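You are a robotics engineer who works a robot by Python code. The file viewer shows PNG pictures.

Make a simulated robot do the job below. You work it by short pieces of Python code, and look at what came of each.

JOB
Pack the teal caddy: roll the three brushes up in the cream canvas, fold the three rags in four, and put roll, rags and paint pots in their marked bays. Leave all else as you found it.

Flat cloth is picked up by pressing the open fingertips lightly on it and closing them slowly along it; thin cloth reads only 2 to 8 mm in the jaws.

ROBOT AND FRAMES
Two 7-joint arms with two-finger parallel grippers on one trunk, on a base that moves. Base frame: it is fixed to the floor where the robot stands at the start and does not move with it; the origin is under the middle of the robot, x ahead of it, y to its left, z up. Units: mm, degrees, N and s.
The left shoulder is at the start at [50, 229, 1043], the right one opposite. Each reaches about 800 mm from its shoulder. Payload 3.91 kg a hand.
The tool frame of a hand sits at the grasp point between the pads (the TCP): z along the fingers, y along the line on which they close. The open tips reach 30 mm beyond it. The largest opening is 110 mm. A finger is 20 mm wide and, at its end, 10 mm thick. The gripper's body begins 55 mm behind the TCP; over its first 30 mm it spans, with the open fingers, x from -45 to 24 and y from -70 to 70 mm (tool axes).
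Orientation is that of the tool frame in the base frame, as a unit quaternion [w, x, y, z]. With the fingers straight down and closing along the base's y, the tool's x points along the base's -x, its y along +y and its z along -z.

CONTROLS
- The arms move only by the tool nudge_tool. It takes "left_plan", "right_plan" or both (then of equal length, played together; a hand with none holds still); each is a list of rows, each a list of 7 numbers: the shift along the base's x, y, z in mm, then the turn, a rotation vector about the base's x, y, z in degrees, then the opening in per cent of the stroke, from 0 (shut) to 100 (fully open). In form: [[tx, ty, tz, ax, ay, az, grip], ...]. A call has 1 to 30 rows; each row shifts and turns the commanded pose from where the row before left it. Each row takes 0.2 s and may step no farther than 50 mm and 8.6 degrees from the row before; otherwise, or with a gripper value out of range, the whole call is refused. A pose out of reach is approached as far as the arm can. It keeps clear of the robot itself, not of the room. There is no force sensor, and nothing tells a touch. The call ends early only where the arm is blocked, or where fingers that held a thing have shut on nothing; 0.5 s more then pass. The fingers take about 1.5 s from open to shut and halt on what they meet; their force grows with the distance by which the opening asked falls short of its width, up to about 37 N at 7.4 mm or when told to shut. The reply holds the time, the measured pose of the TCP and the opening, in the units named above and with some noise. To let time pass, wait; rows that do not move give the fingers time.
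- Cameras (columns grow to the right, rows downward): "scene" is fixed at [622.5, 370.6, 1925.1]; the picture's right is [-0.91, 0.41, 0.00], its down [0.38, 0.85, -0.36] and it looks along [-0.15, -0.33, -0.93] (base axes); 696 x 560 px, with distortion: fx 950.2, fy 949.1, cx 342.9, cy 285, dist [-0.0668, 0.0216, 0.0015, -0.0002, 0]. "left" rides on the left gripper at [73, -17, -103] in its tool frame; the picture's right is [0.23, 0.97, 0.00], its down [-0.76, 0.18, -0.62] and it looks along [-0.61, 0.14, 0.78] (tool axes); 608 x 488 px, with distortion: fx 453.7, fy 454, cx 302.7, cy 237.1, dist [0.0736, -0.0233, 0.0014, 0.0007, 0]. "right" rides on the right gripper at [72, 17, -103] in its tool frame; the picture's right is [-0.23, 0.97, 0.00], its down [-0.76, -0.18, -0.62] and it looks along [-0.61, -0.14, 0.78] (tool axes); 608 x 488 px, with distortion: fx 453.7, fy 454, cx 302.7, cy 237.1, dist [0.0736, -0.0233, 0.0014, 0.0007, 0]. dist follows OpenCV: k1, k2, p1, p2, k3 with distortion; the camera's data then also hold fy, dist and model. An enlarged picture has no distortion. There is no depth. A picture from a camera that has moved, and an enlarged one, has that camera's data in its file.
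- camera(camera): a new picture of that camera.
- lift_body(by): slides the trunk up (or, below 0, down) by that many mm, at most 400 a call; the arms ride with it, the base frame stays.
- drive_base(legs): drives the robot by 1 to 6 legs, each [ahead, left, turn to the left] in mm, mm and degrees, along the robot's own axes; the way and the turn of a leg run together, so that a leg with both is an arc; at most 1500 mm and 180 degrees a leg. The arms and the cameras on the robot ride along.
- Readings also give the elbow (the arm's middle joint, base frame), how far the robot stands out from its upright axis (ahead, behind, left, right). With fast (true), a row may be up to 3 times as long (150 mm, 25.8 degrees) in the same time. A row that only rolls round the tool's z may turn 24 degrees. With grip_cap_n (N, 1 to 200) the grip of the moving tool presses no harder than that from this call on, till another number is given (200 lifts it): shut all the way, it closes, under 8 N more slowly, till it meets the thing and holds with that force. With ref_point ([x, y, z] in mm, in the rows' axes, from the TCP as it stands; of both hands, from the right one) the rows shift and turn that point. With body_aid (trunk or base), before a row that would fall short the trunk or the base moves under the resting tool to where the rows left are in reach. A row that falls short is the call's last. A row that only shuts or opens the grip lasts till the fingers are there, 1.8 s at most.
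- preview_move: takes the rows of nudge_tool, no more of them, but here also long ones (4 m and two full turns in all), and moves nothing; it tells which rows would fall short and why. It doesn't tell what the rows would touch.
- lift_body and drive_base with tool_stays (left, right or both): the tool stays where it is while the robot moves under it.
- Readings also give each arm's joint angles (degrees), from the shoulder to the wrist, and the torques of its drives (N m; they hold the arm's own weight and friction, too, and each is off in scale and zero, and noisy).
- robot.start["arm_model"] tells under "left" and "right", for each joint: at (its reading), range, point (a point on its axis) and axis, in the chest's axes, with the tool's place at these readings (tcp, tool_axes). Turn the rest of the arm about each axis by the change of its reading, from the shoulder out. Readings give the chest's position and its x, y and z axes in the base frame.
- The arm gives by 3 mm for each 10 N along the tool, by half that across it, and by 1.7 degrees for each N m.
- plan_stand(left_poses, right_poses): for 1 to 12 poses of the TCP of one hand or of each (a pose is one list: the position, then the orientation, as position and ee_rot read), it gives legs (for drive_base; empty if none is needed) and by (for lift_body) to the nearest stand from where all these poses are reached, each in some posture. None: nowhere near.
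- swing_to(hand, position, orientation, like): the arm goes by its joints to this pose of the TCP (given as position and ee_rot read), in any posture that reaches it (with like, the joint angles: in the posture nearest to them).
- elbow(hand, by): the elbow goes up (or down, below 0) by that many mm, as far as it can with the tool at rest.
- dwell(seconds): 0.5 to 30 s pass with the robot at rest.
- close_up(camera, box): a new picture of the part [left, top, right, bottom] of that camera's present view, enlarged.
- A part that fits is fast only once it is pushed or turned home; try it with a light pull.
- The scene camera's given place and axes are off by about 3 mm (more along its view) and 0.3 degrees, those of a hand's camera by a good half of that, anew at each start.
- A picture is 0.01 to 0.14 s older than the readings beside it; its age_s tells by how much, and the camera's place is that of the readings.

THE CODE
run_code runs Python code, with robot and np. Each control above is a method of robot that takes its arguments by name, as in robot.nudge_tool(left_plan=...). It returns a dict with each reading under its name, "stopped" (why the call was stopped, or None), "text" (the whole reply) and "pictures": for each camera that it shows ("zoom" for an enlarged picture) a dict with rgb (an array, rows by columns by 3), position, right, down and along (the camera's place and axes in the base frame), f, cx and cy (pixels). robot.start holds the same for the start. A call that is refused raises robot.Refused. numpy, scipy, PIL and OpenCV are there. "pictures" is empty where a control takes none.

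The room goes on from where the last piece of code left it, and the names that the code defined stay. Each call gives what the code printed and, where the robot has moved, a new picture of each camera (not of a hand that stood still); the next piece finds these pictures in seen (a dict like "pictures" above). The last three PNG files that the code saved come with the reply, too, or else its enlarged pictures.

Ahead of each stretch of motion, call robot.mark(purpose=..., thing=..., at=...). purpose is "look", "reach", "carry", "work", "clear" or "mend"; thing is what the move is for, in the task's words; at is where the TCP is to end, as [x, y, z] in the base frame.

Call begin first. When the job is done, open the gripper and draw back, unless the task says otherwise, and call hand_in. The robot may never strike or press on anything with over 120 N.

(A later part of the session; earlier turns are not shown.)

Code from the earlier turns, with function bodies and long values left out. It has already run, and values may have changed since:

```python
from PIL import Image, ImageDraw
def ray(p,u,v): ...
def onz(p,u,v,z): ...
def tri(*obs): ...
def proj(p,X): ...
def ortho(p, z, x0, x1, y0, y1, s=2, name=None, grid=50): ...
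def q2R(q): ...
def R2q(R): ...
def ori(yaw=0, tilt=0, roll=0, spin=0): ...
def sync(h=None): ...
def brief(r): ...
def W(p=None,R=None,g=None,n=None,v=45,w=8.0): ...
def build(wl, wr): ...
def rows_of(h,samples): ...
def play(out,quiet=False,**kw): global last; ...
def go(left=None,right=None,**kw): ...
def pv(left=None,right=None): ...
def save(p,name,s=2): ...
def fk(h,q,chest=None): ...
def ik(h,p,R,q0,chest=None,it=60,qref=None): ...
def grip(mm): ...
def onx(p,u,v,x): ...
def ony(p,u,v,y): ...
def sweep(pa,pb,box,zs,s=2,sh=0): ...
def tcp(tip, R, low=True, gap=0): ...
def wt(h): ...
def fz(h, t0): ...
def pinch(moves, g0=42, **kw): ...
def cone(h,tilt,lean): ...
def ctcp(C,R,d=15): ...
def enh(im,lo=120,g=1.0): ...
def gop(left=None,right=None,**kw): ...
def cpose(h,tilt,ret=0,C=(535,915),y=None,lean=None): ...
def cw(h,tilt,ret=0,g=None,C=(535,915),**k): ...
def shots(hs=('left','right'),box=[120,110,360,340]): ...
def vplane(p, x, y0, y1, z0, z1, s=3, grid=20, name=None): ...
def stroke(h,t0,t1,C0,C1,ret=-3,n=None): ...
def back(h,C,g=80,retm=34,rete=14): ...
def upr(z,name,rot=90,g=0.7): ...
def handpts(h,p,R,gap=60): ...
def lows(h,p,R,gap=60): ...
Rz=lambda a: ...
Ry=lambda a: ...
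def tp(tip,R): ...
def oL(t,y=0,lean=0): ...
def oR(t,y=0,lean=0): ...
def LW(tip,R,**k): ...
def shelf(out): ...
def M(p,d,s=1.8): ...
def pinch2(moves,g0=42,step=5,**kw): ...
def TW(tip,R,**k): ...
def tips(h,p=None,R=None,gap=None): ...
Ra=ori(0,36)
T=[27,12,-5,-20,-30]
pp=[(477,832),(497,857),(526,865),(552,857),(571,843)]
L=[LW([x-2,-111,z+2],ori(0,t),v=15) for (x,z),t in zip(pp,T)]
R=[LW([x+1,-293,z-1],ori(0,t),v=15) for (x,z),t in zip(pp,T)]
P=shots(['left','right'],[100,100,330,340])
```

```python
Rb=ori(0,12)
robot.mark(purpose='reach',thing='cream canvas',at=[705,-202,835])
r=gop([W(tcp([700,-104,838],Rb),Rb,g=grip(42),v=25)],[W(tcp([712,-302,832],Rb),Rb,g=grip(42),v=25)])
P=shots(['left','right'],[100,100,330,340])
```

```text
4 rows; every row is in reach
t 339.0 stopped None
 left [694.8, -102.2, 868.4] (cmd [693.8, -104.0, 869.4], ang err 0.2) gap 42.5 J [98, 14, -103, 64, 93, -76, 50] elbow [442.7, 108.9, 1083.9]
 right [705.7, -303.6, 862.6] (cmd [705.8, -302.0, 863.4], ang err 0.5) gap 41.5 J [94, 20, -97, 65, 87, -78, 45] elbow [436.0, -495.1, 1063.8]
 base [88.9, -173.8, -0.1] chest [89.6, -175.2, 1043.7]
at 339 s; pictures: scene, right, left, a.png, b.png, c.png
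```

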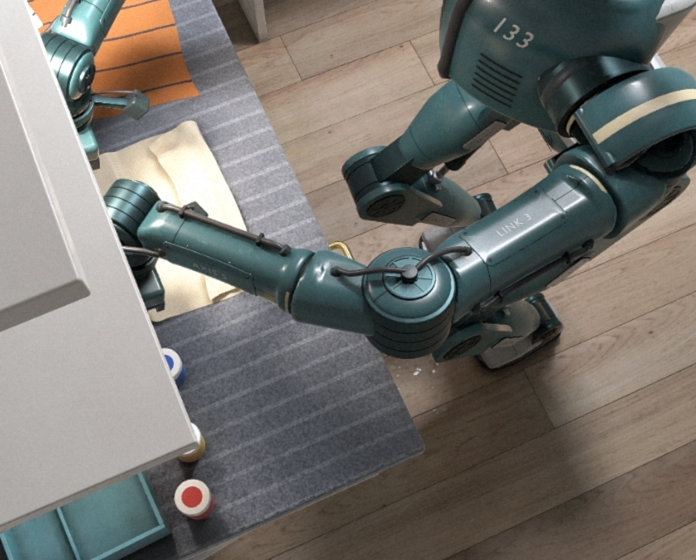

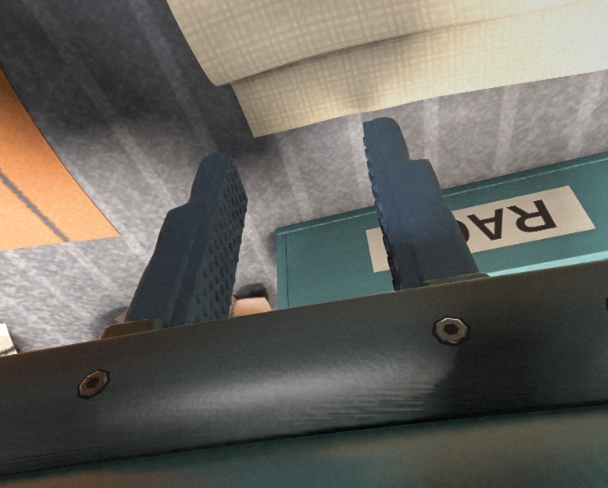

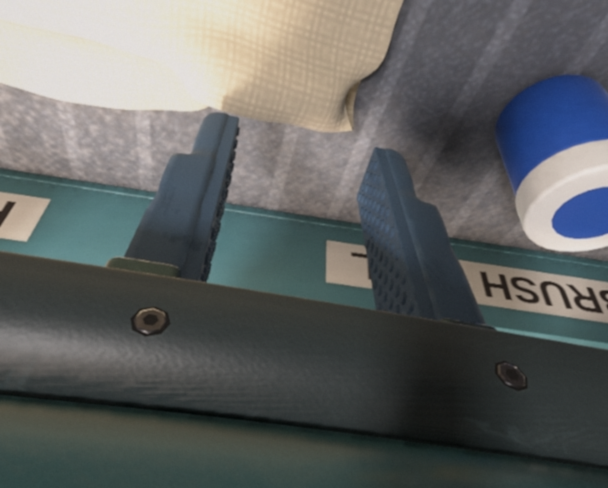

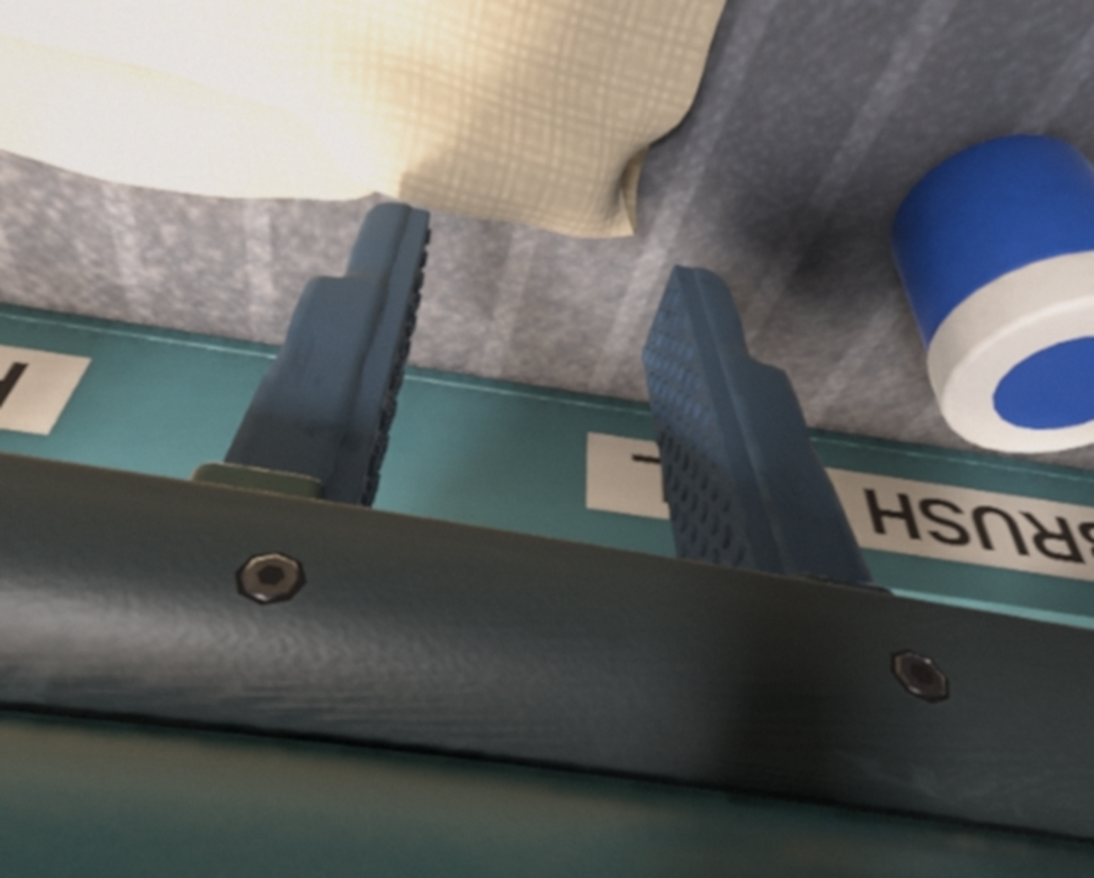

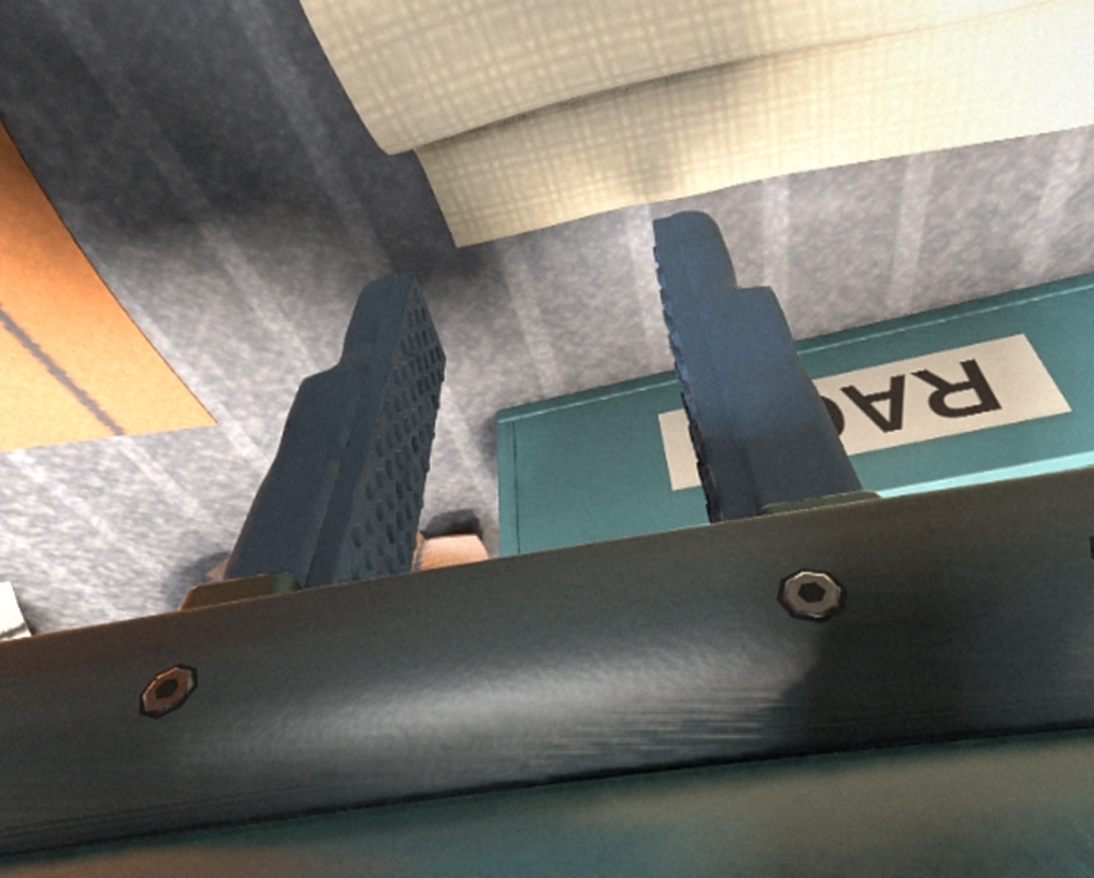

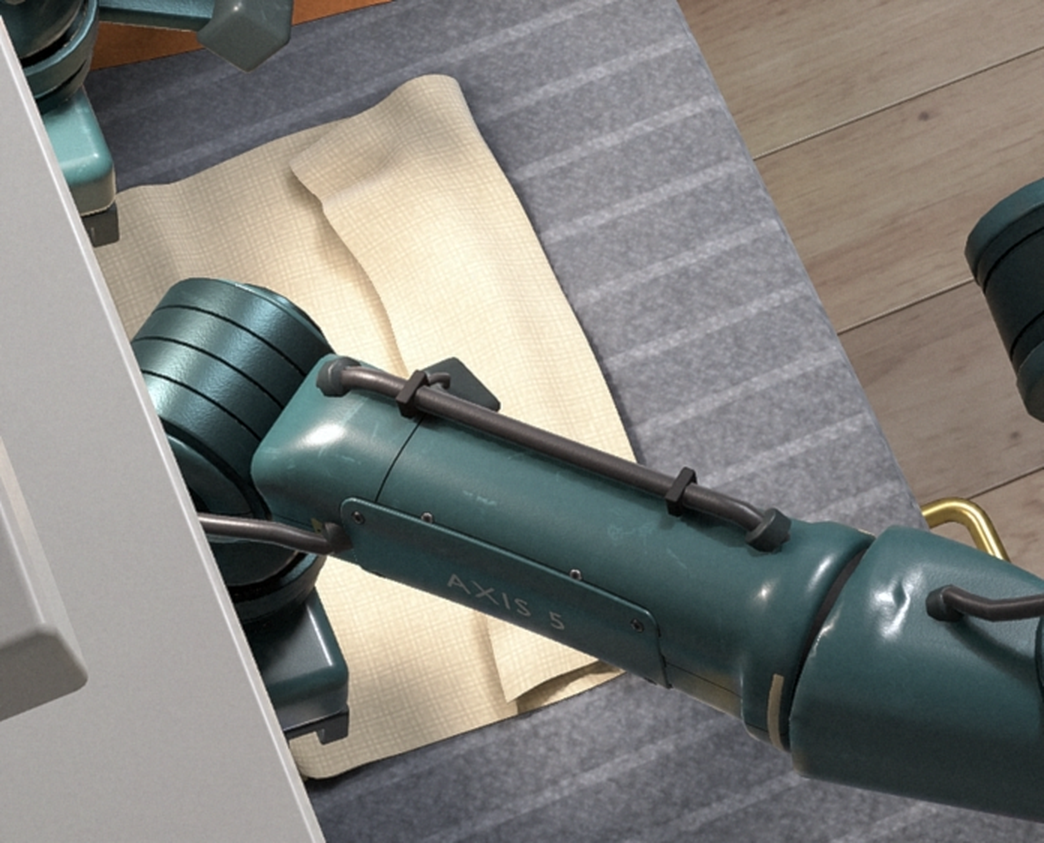

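```python
l,rr=P['left'],P['right']
for zz in (804,815):
    print(zz);M(l,dict(c=(632,236,zz),a=(500,222,zz),notch=(380,193,zz),b=(250,198,zz),d=(100,180,zz),e=(0,150,zz),side=(690,110,zz)))
M(rr,dict(corner=(457,247,800),e=(640,206,800),e2=(900,155,800),ridge_end=(392,154,811),foot=(417,152,801),ridge=(650,80,808)))
```

```text
804
c [710.4 -82.3 804. ]
a [ 714.2 -111.6  804. ]
notch [ 713.5 -138.1  804. ]
b [ 722.2 -165.6  804. ]
d [ 726.2 -196.6  804. ]
e [ 724.  -215.4  804. ]
side [679.4 -80.4 804. ]
815
c [702.5 -85.  815. ]
a [ 706.  -112.2  815. ]
notch [ 705.3 -136.7  815. ]
b [ 713.4 -162.2  815. ]
d [ 717.1 -191.   815. ]
e [ 715.1 -208.4  815. ]
side [673.7 -83.3 815. ]
corner [ 722.9 -324.5  800. ]
e [ 722.3 -283.   800. ]
e2 [ 723.8 -229.6  800. ]
ridge_end [ 691.4 -326.9  811. ]
foot [ 697.9 -324.9  801. ]
ridge [ 690.5 -278.1  808. ]
at 339 s; pictures: none, as the robot has not moved
```

```python
robot.mark(purpose='reach',thing='cream canvas',at=list(tcp([726,-298,798],Rb)))
r=gop([W(tcp([700,-111,812],Rb),n=2),W(tcp([701,-111,801.5],Rb),n=2),W(tcp([704,-111,801.5],Rb),n=3)],
      [W(tcp([716,-296,808],Rb),n=2),W(tcp([716,-296,797.6],Rb),n=2),W(tcp([728,-296,797.6],Rb),n=3)])
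r=pinch2({'left':[0,-9,0],'right':[0,9,0]},g0=42)
P=shots(['left','right'],None)
```

```text
7 rows; every row is in reach
t 341.0 stopped None
 left [697.8, -109.4, 835.9] (cmd [697.8, -111.0, 832.9], ang err 0.5) gap 42.5 J [95, 12, -104, 61, 91, -73, 50] elbow [447.1, 99.1, 1063.9]
 right [720.9, -297.9, 831.0] (cmd [721.8, -296.0, 829.0], ang err 0.6) gap 41.8 J [90, 17, -97, 57, 86, -76, 42] elbow [441.8, -473.9, 1044.0]
 base [88.9, -173.8, -0.1] chest [88.6, -175.1, 1043.8]
t 343.3 stopped None
 left [700.4, -118.1, 837.4] (cmd [697.8, -120.0, 832.9], ang err 0.2) gap 3.1 J [94, 10, -103, 60, 91, -74, 50] elbow [448.0, 90.1, 1062.7]
 right [721.4, -289.0, 831.2] (cmd [721.8, -287.0, 829.0], ang err 0.1) gap 2.7 J [90, 16, -97, 57, 86, -76, 42] elbow [442.9, -469.0, 1042.9]
 base [89.0, -173.8, -0.1] chest [89.0, -175.3, 1043.8]
at 343 s; pictures: scene, right, left, a.png, b.png
```

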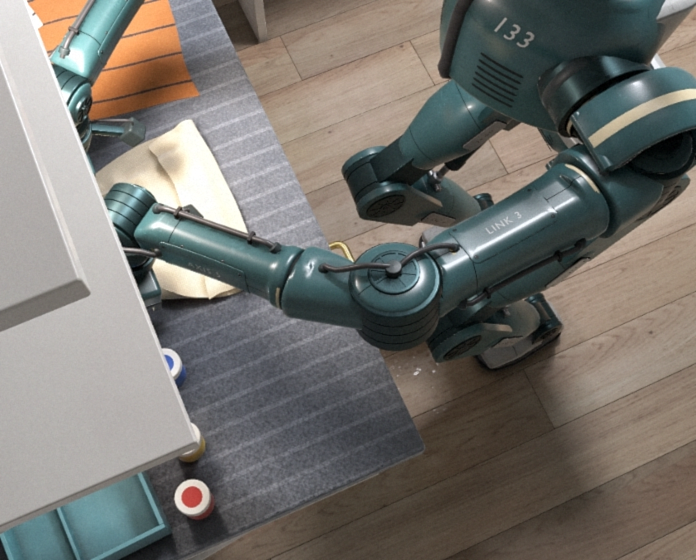

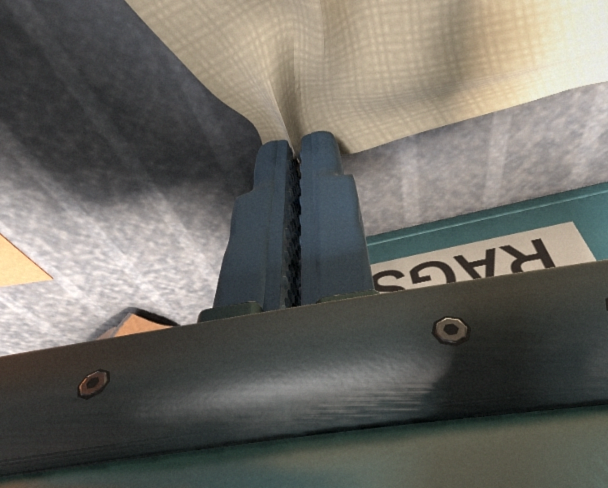

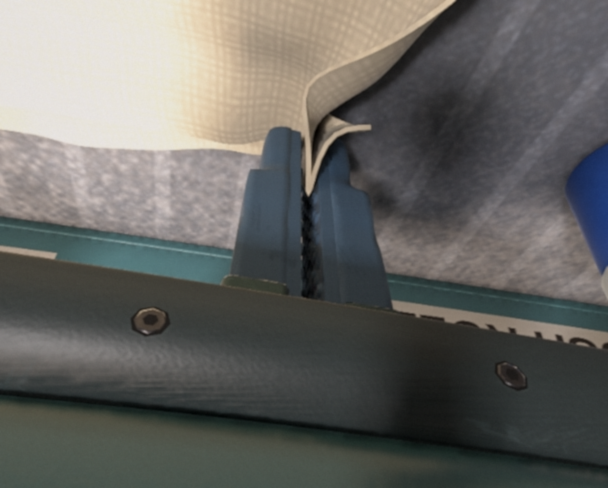

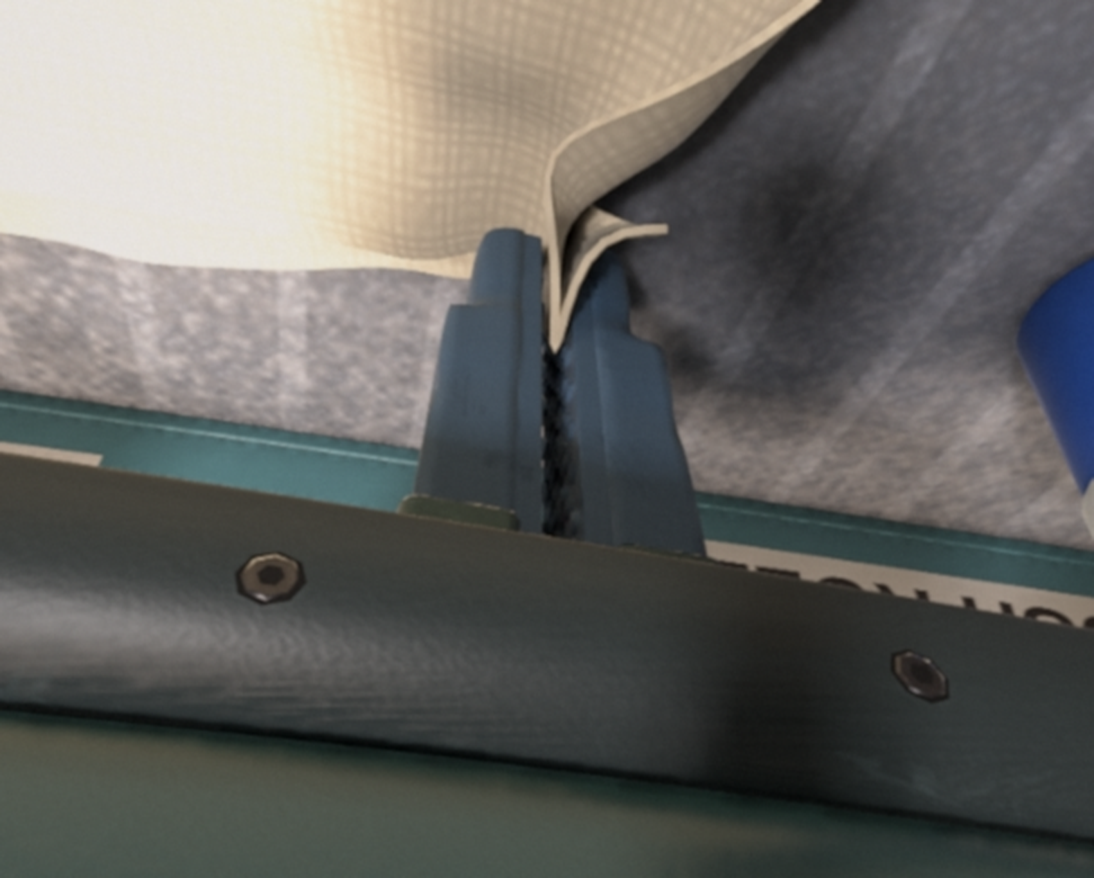

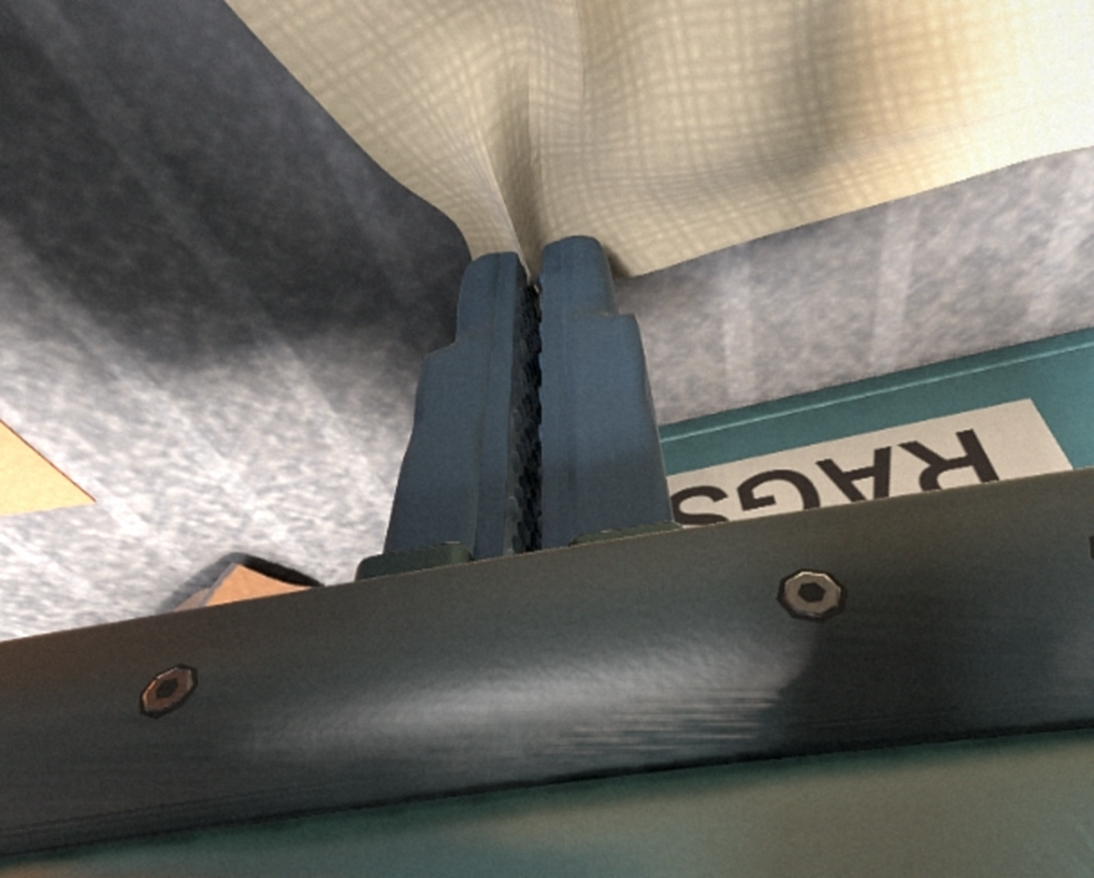

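```python
robot.mark(purpose='work',thing='cream canvas',at=[495,-203,862])
T=[13,17,23,30,36,40]
pl=[(690,846),(657,882),(607,895),(562,884),(532,862),(518,846)]
pr=[(711,853),(669,894),(608,908),(555,894),(518,865),(502,843)]
L=[LW([x,-117,z],ori(0,t),v=20) for (x,z),t in zip(pl,T)]
R=[LW([x,-290,z],ori(0,t),v=20) for (x,z),t in zip(pr,T)]
r=gop(L,R)
P=shots(['left','right'],[100,100,330,340])
```

```text
18 rows; every row is in reach
t 347.6 stopped None
 left [503.0, -115.4, 864.7] (cmd [501.3, -117.0, 865.9], ang err 0.3) gap 2.7 J [108, 24, -114, 130, 53, -80, 114] elbow [419.8, 160.0, 1124.0]
 right [485.4, -291.8, 862.6] (cmd [485.3, -290.0, 862.9], ang err 0.3) gap 2.7 J [98, 39, -106, 138, 46, -87, 105] elbow [392.0, -583.2, 1072.9]
 base [88.9, -173.8, -0.1] chest [89.6, -175.3, 1043.6]
at 348 s; pictures: scene, right, left, a.png, b.png, c.png
```

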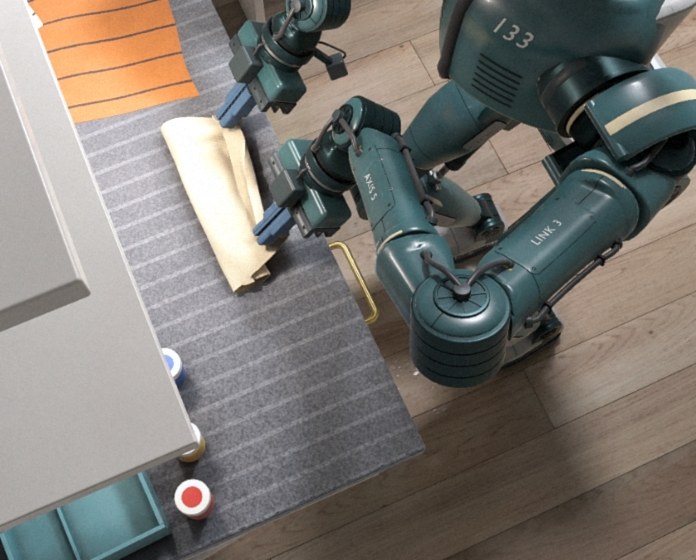

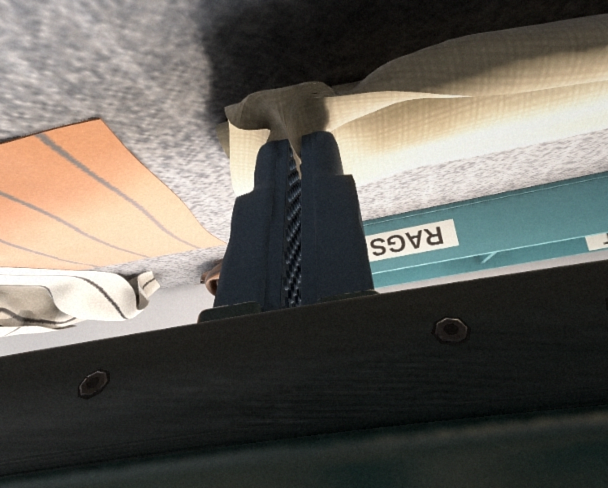

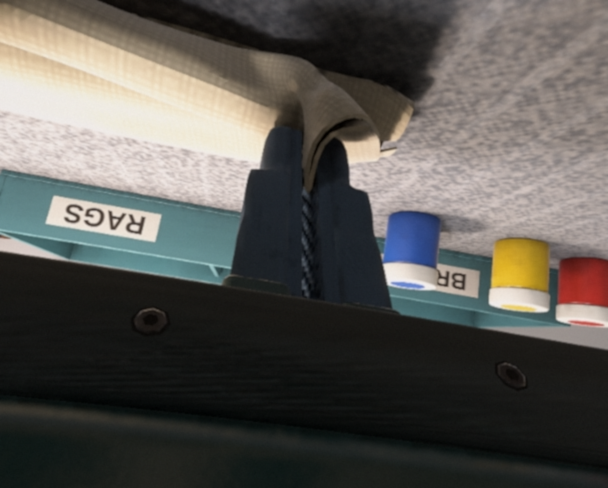

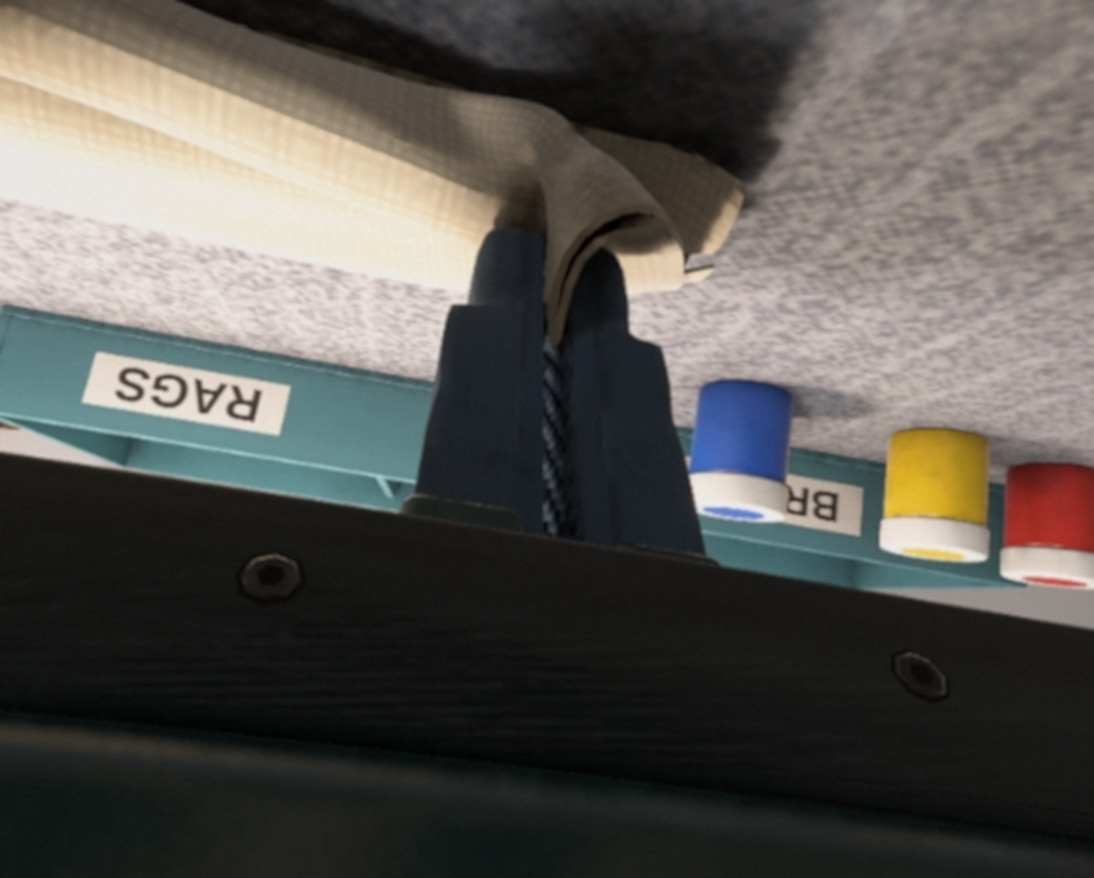

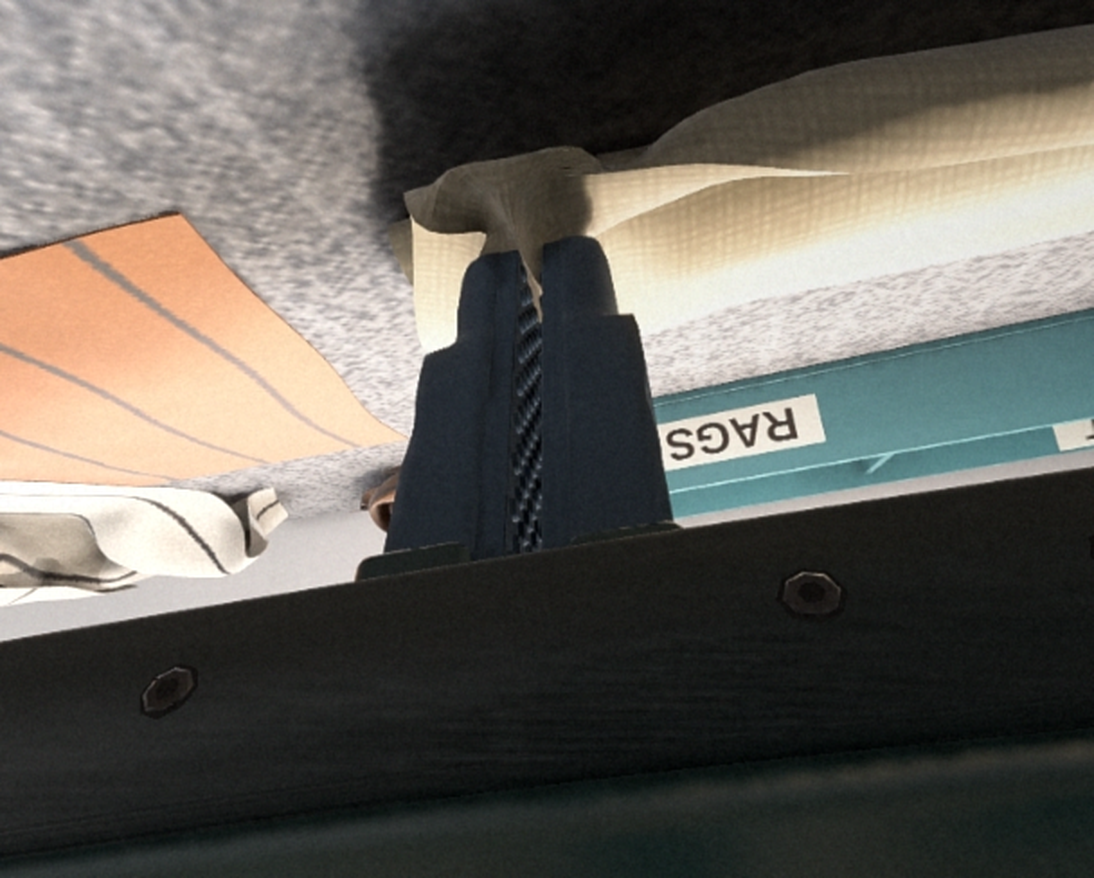

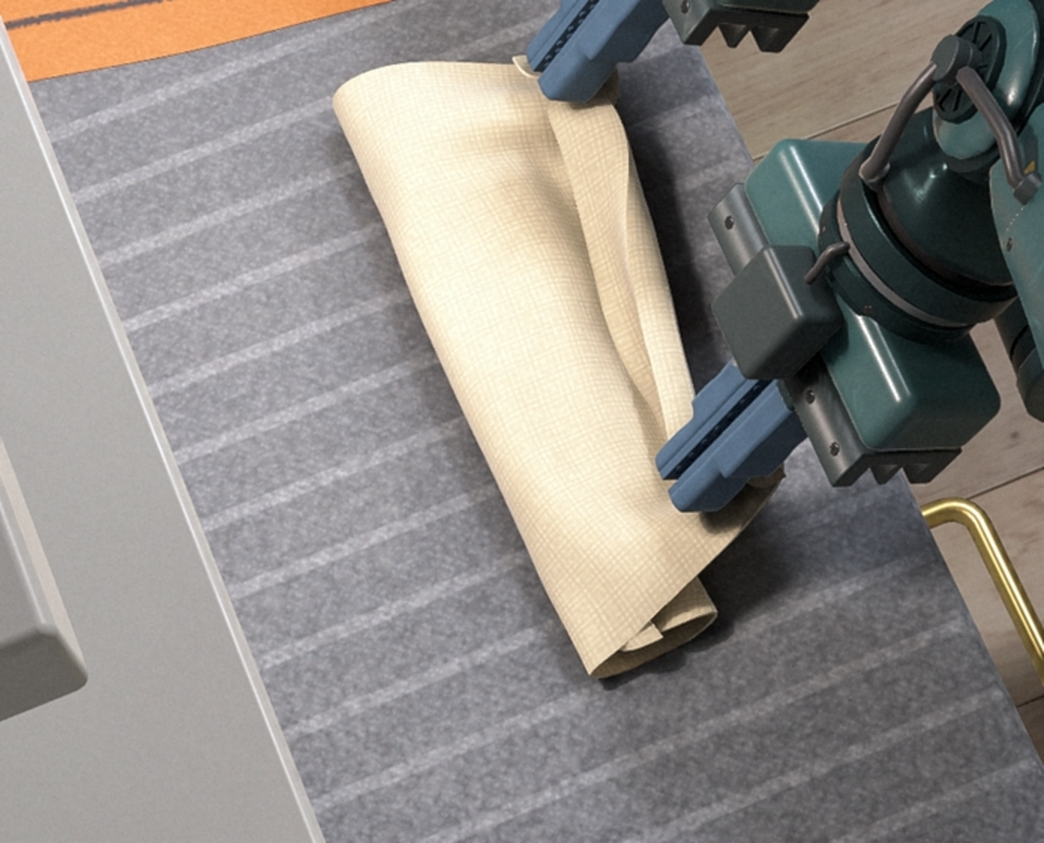

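```python
robot.mark(purpose='clear',thing='cream canvas',at=[540,-203,885])
L=[LW([512,-114,842],ori(0,40),n=2),LW([510,-103,842],ori(0,39),g=grip(20),n=3),LW([506,-92,843],ori(0,37),g=grip(38),n=3),LW([490,-75,862],ori(0,26),g=grip(44),n=3),TW([540,-72,862],oL(22,0,10),g=grip(80),w=8.5)]
R=[LW([500,-293,839],ori(0,40),n=2),LW([498,-304,839],ori(0,39),g=grip(20),n=3),LW([495,-315,840],ori(0,37),g=grip(38),n=3),LW([482,-332,859],ori(0,26),g=grip(44),n=3),TW([543,-336,858],oR(22,0,10),g=grip(80),w=8.5)]
r=gop(L,R)
P=shots(['left','right'],[120,100,330,320])
```

```text
22 rows; every row is in reach
t 352.3 stopped None
 left [530.7, -64.9, 888.4] (cmd [528.9, -66.8, 889.4], ang err 0.3) gap 79.6 J [116, 40, -116, 122, 82, -59, -8] elbow [367.1, 240.1, 1145.9]
 right [532.5, -343.0, 884.5] (cmd [531.9, -341.2, 885.4], ang err 0.2) gap 79.6 J [109, 53, -108, 123, 80, -64, -19] elbow [331.0, -641.9, 1101.8]
 base [88.9, -173.8, -0.1] chest [89.6, -175.2, 1043.6]
at 352 s; pictures: scene, right, left, a.png, b.png, c.png
```

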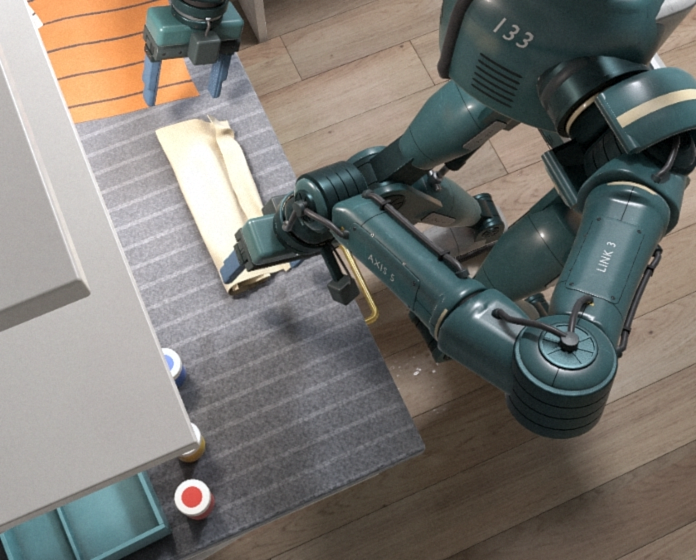

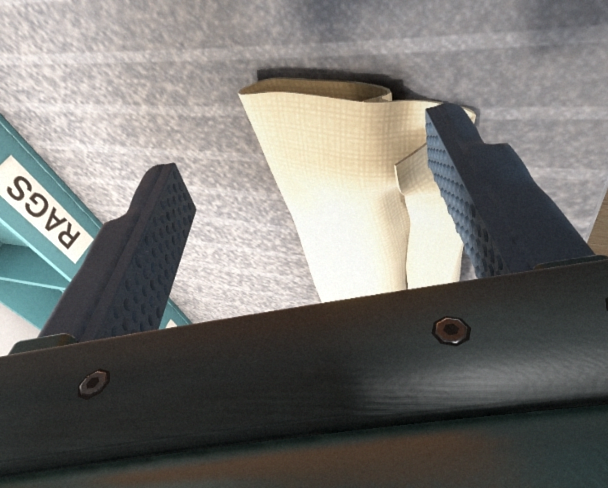

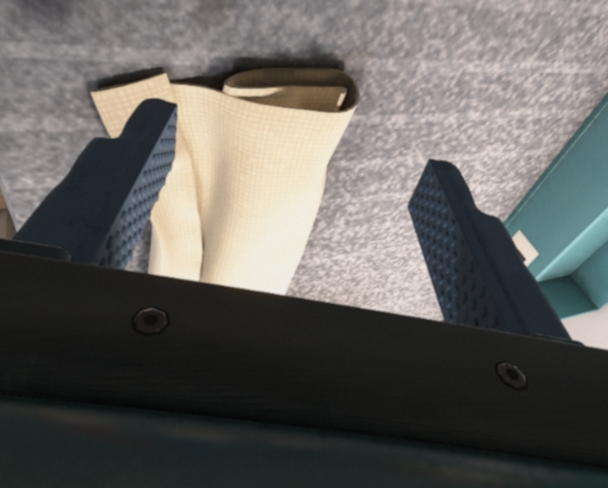

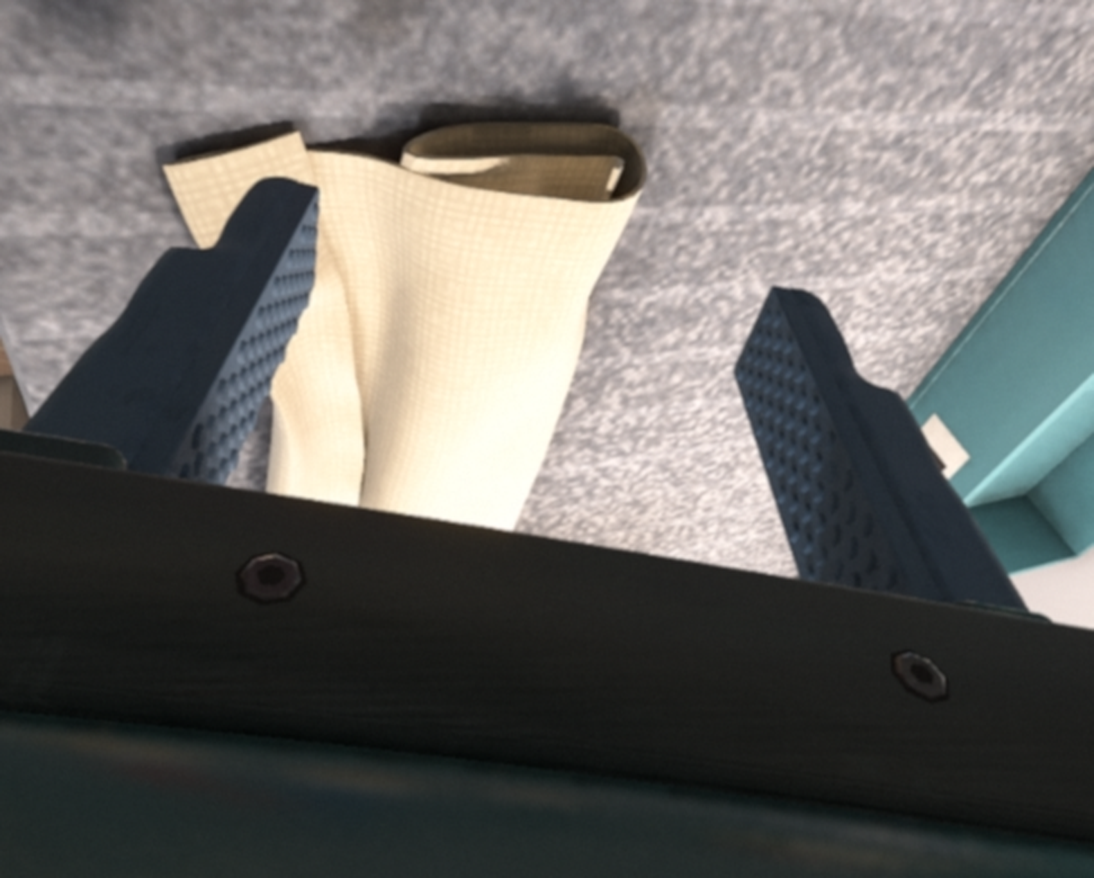

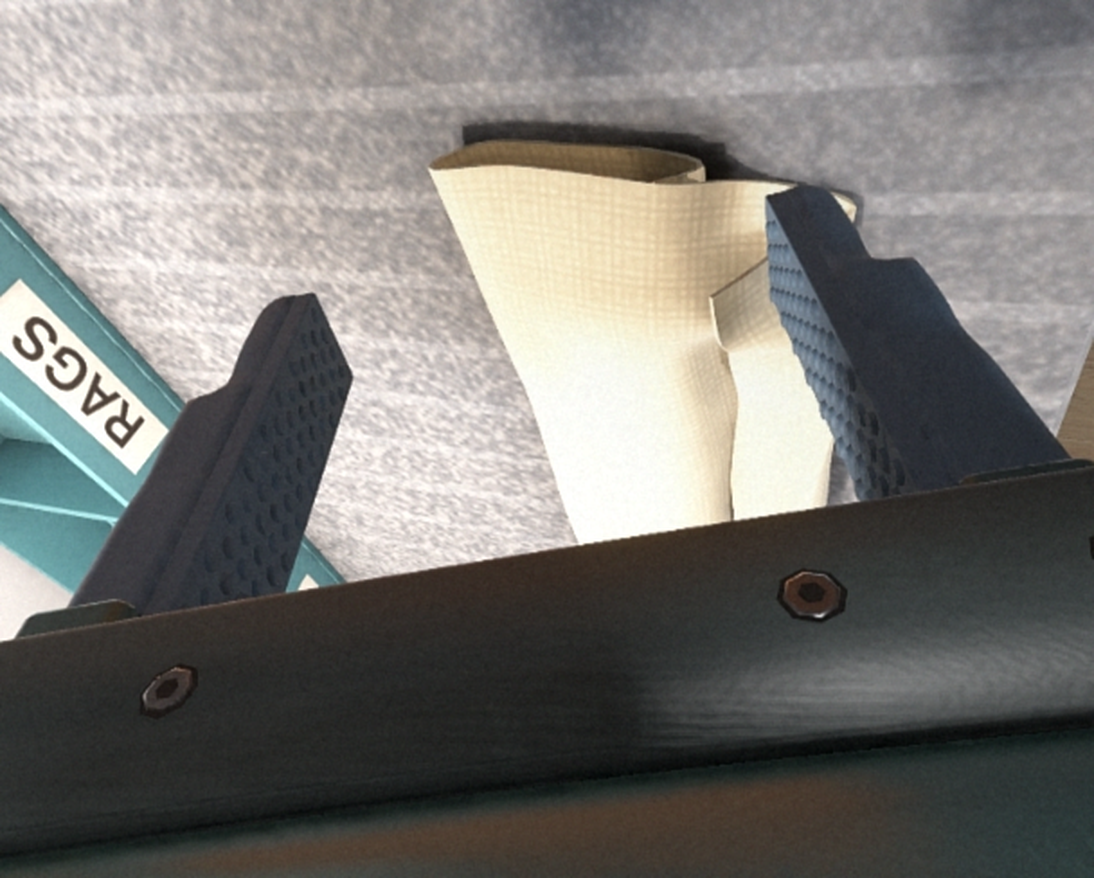

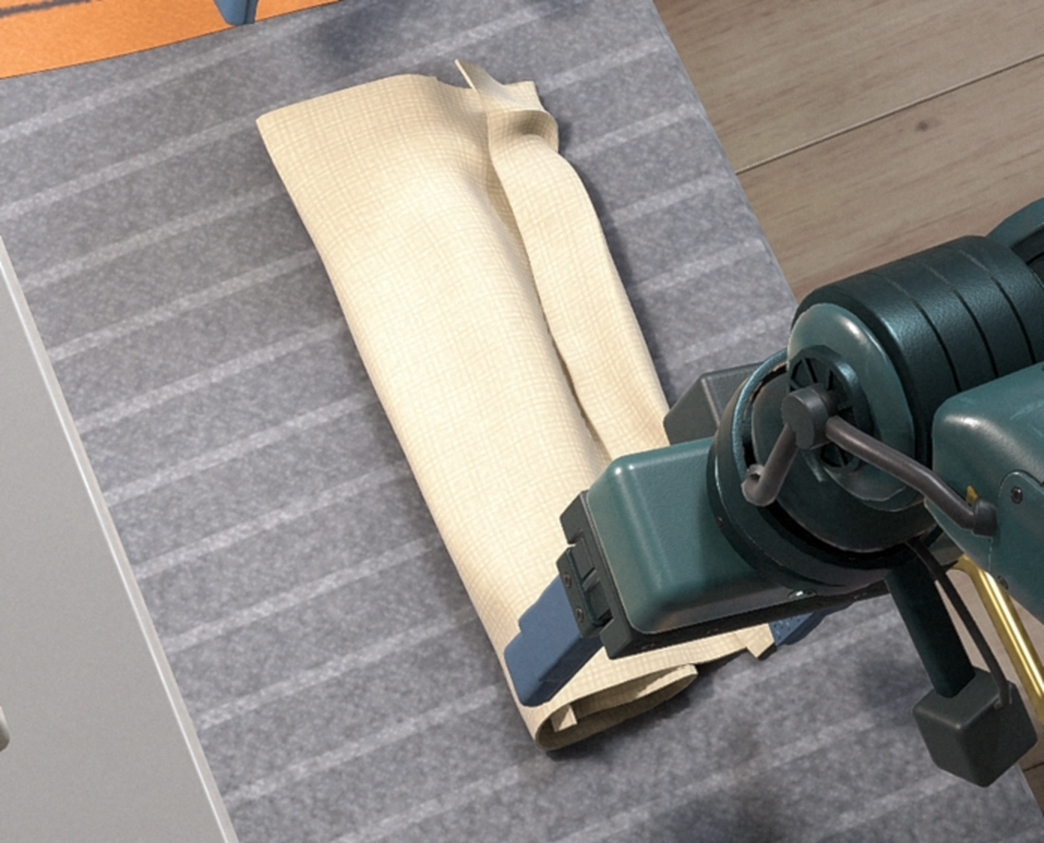

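```python
l,rr=P['left'],P['right']
I=ortho(P['z'],812,460,620,-350,-40,3.6,None);x=(np.clip((np.array(I)/255.)**2.0,0,1)*255).astype('u1');Image.fromarray(x).save('c.png')
a=robot.close_up(camera='left',box=[70,40,390,300])['pictures']['zoom'];upr(a,'a.png',0,2.0)
b=robot.close_up(camera='right',box=[220,50,520,300])['pictures']['zoom'];upr(b,'b.png',0,3.0)
for n,(u,v) in dict(bot0=(450,125),bot1=(600,124),near=(402,160),far=(645,170),top=(580,200),top2=(480,188),inner=(560,155)).items(): print(n,ony(l,u/1.8,v/1.8,-76).round(1))
for n,(u,v) in dict(bot0=(490,140),bot1=(660,148),near=(704,172),far=(430,166),top=(560,173)).items(): print(n,ony(rr,u/1.8,v/1.8,-329).round(1))
```

```text
bot0 [542.5 -76.  795.6]
bot1 [582.7 -76.  793.4]
near [527.7 -76.  810.1]
far [586.7 -76.  813.4]
top [564.7 -76.  825. ]
top2 [542.4 -76.  820.3]
inner [566.3 -76.  807.3]
bot0 [ 582.6 -329.   795. ]
bot1 [ 537.4 -329.   799.6]
near [ 525.2 -329.   809. ]
far [ 594.9 -329.   806.1]
top [ 558.7 -329.   809.1]
at 352 s; pictures: c.png, a.png, b.png
```

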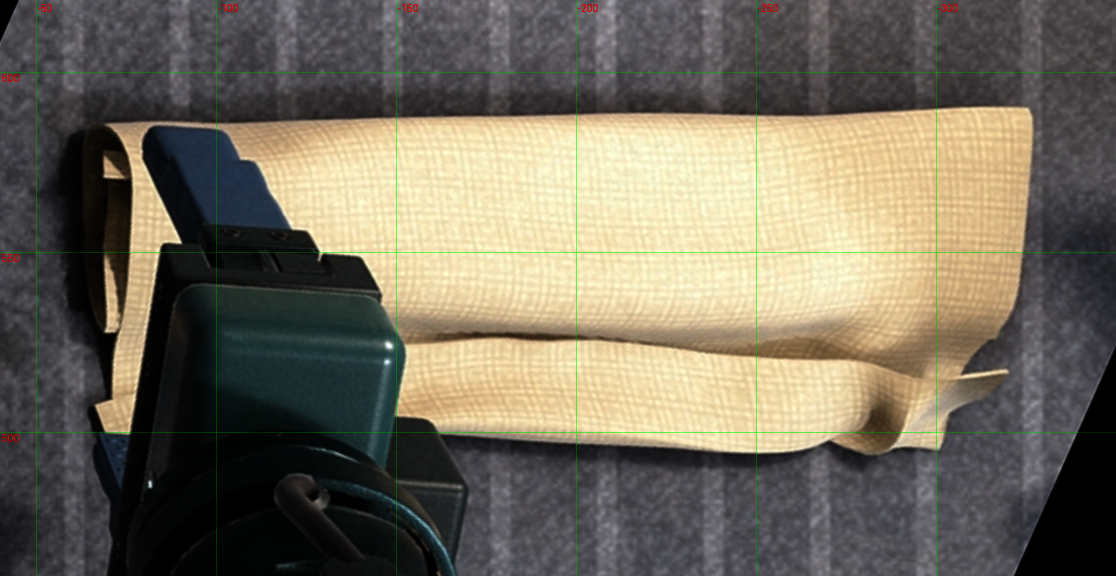

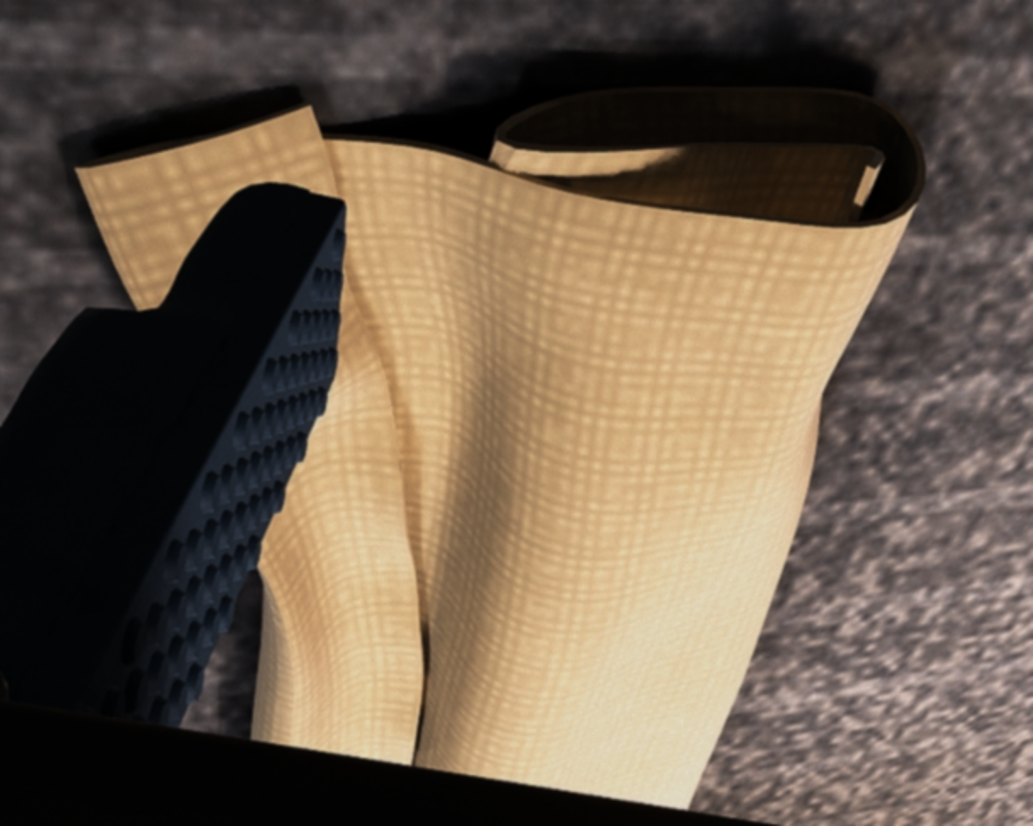

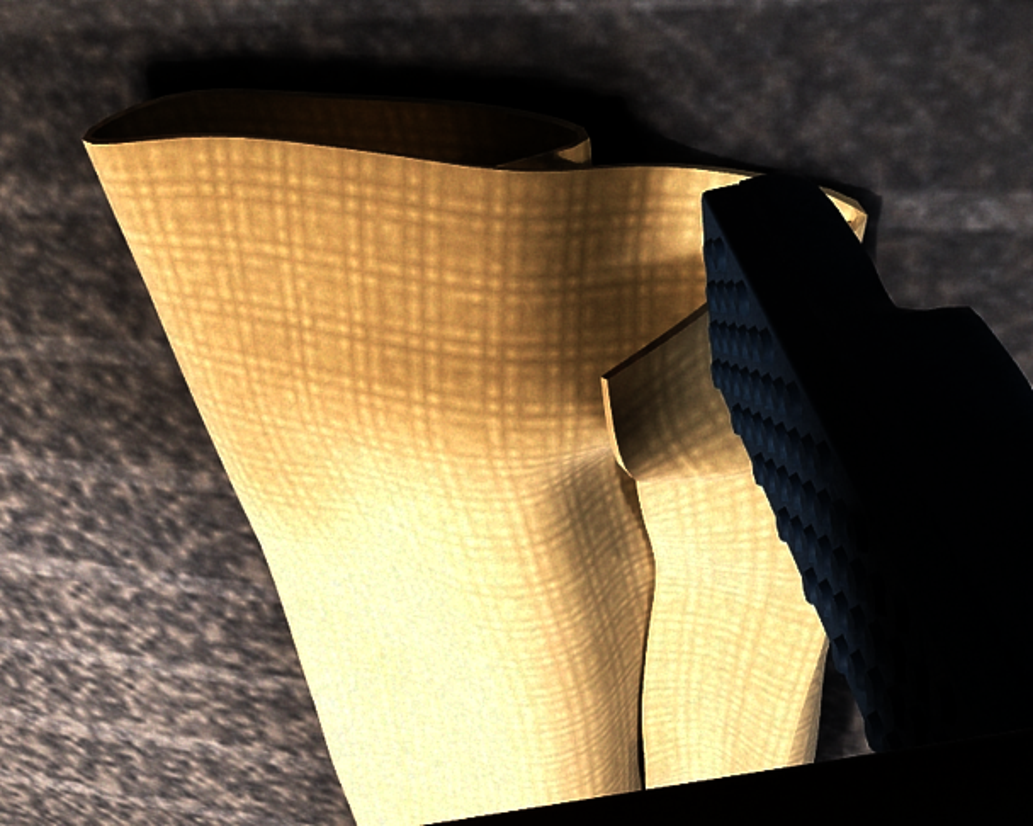

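```python
robot.mark(purpose='reach',thing='roll',at=[557,-193,836])
r=gop([W([556,-136,880],oL(0,0,0),g=grip(78)),W([556,-136,850],n=2),W([556,-136,837.5],n=3)],
      [W([560,-252,876],oR(0,0,0),g=grip(78)),W([560,-252,846],n=2),W([560,-252,833.5],n=3)],grip_cap_n=3)
P=shots(['left','right'],None)
```

```text
9 rows; every row is in reach
t 354.5 stopped None
 left [558.1, -134.7, 836.4] (cmd [556.0, -136.0, 837.5], ang err 0.1) gap 76.8 J [106, 16, -114, 90, 106, -72, -22] elbow [434.1, 123.0, 1117.0]
 right [560.2, -253.9, 833.4] (cmd [560.0, -252.0, 833.5], ang err 0.2) gap 78.5 J [101, 24, -108, 94, 100, -76, -23] elbow [426.0, -514.0, 1093.8]
 base [88.9, -173.8, -0.1] chest [89.7, -175.2, 1043.4]
at 354 s; pictures: scene, right, left, a.png, b.png
```

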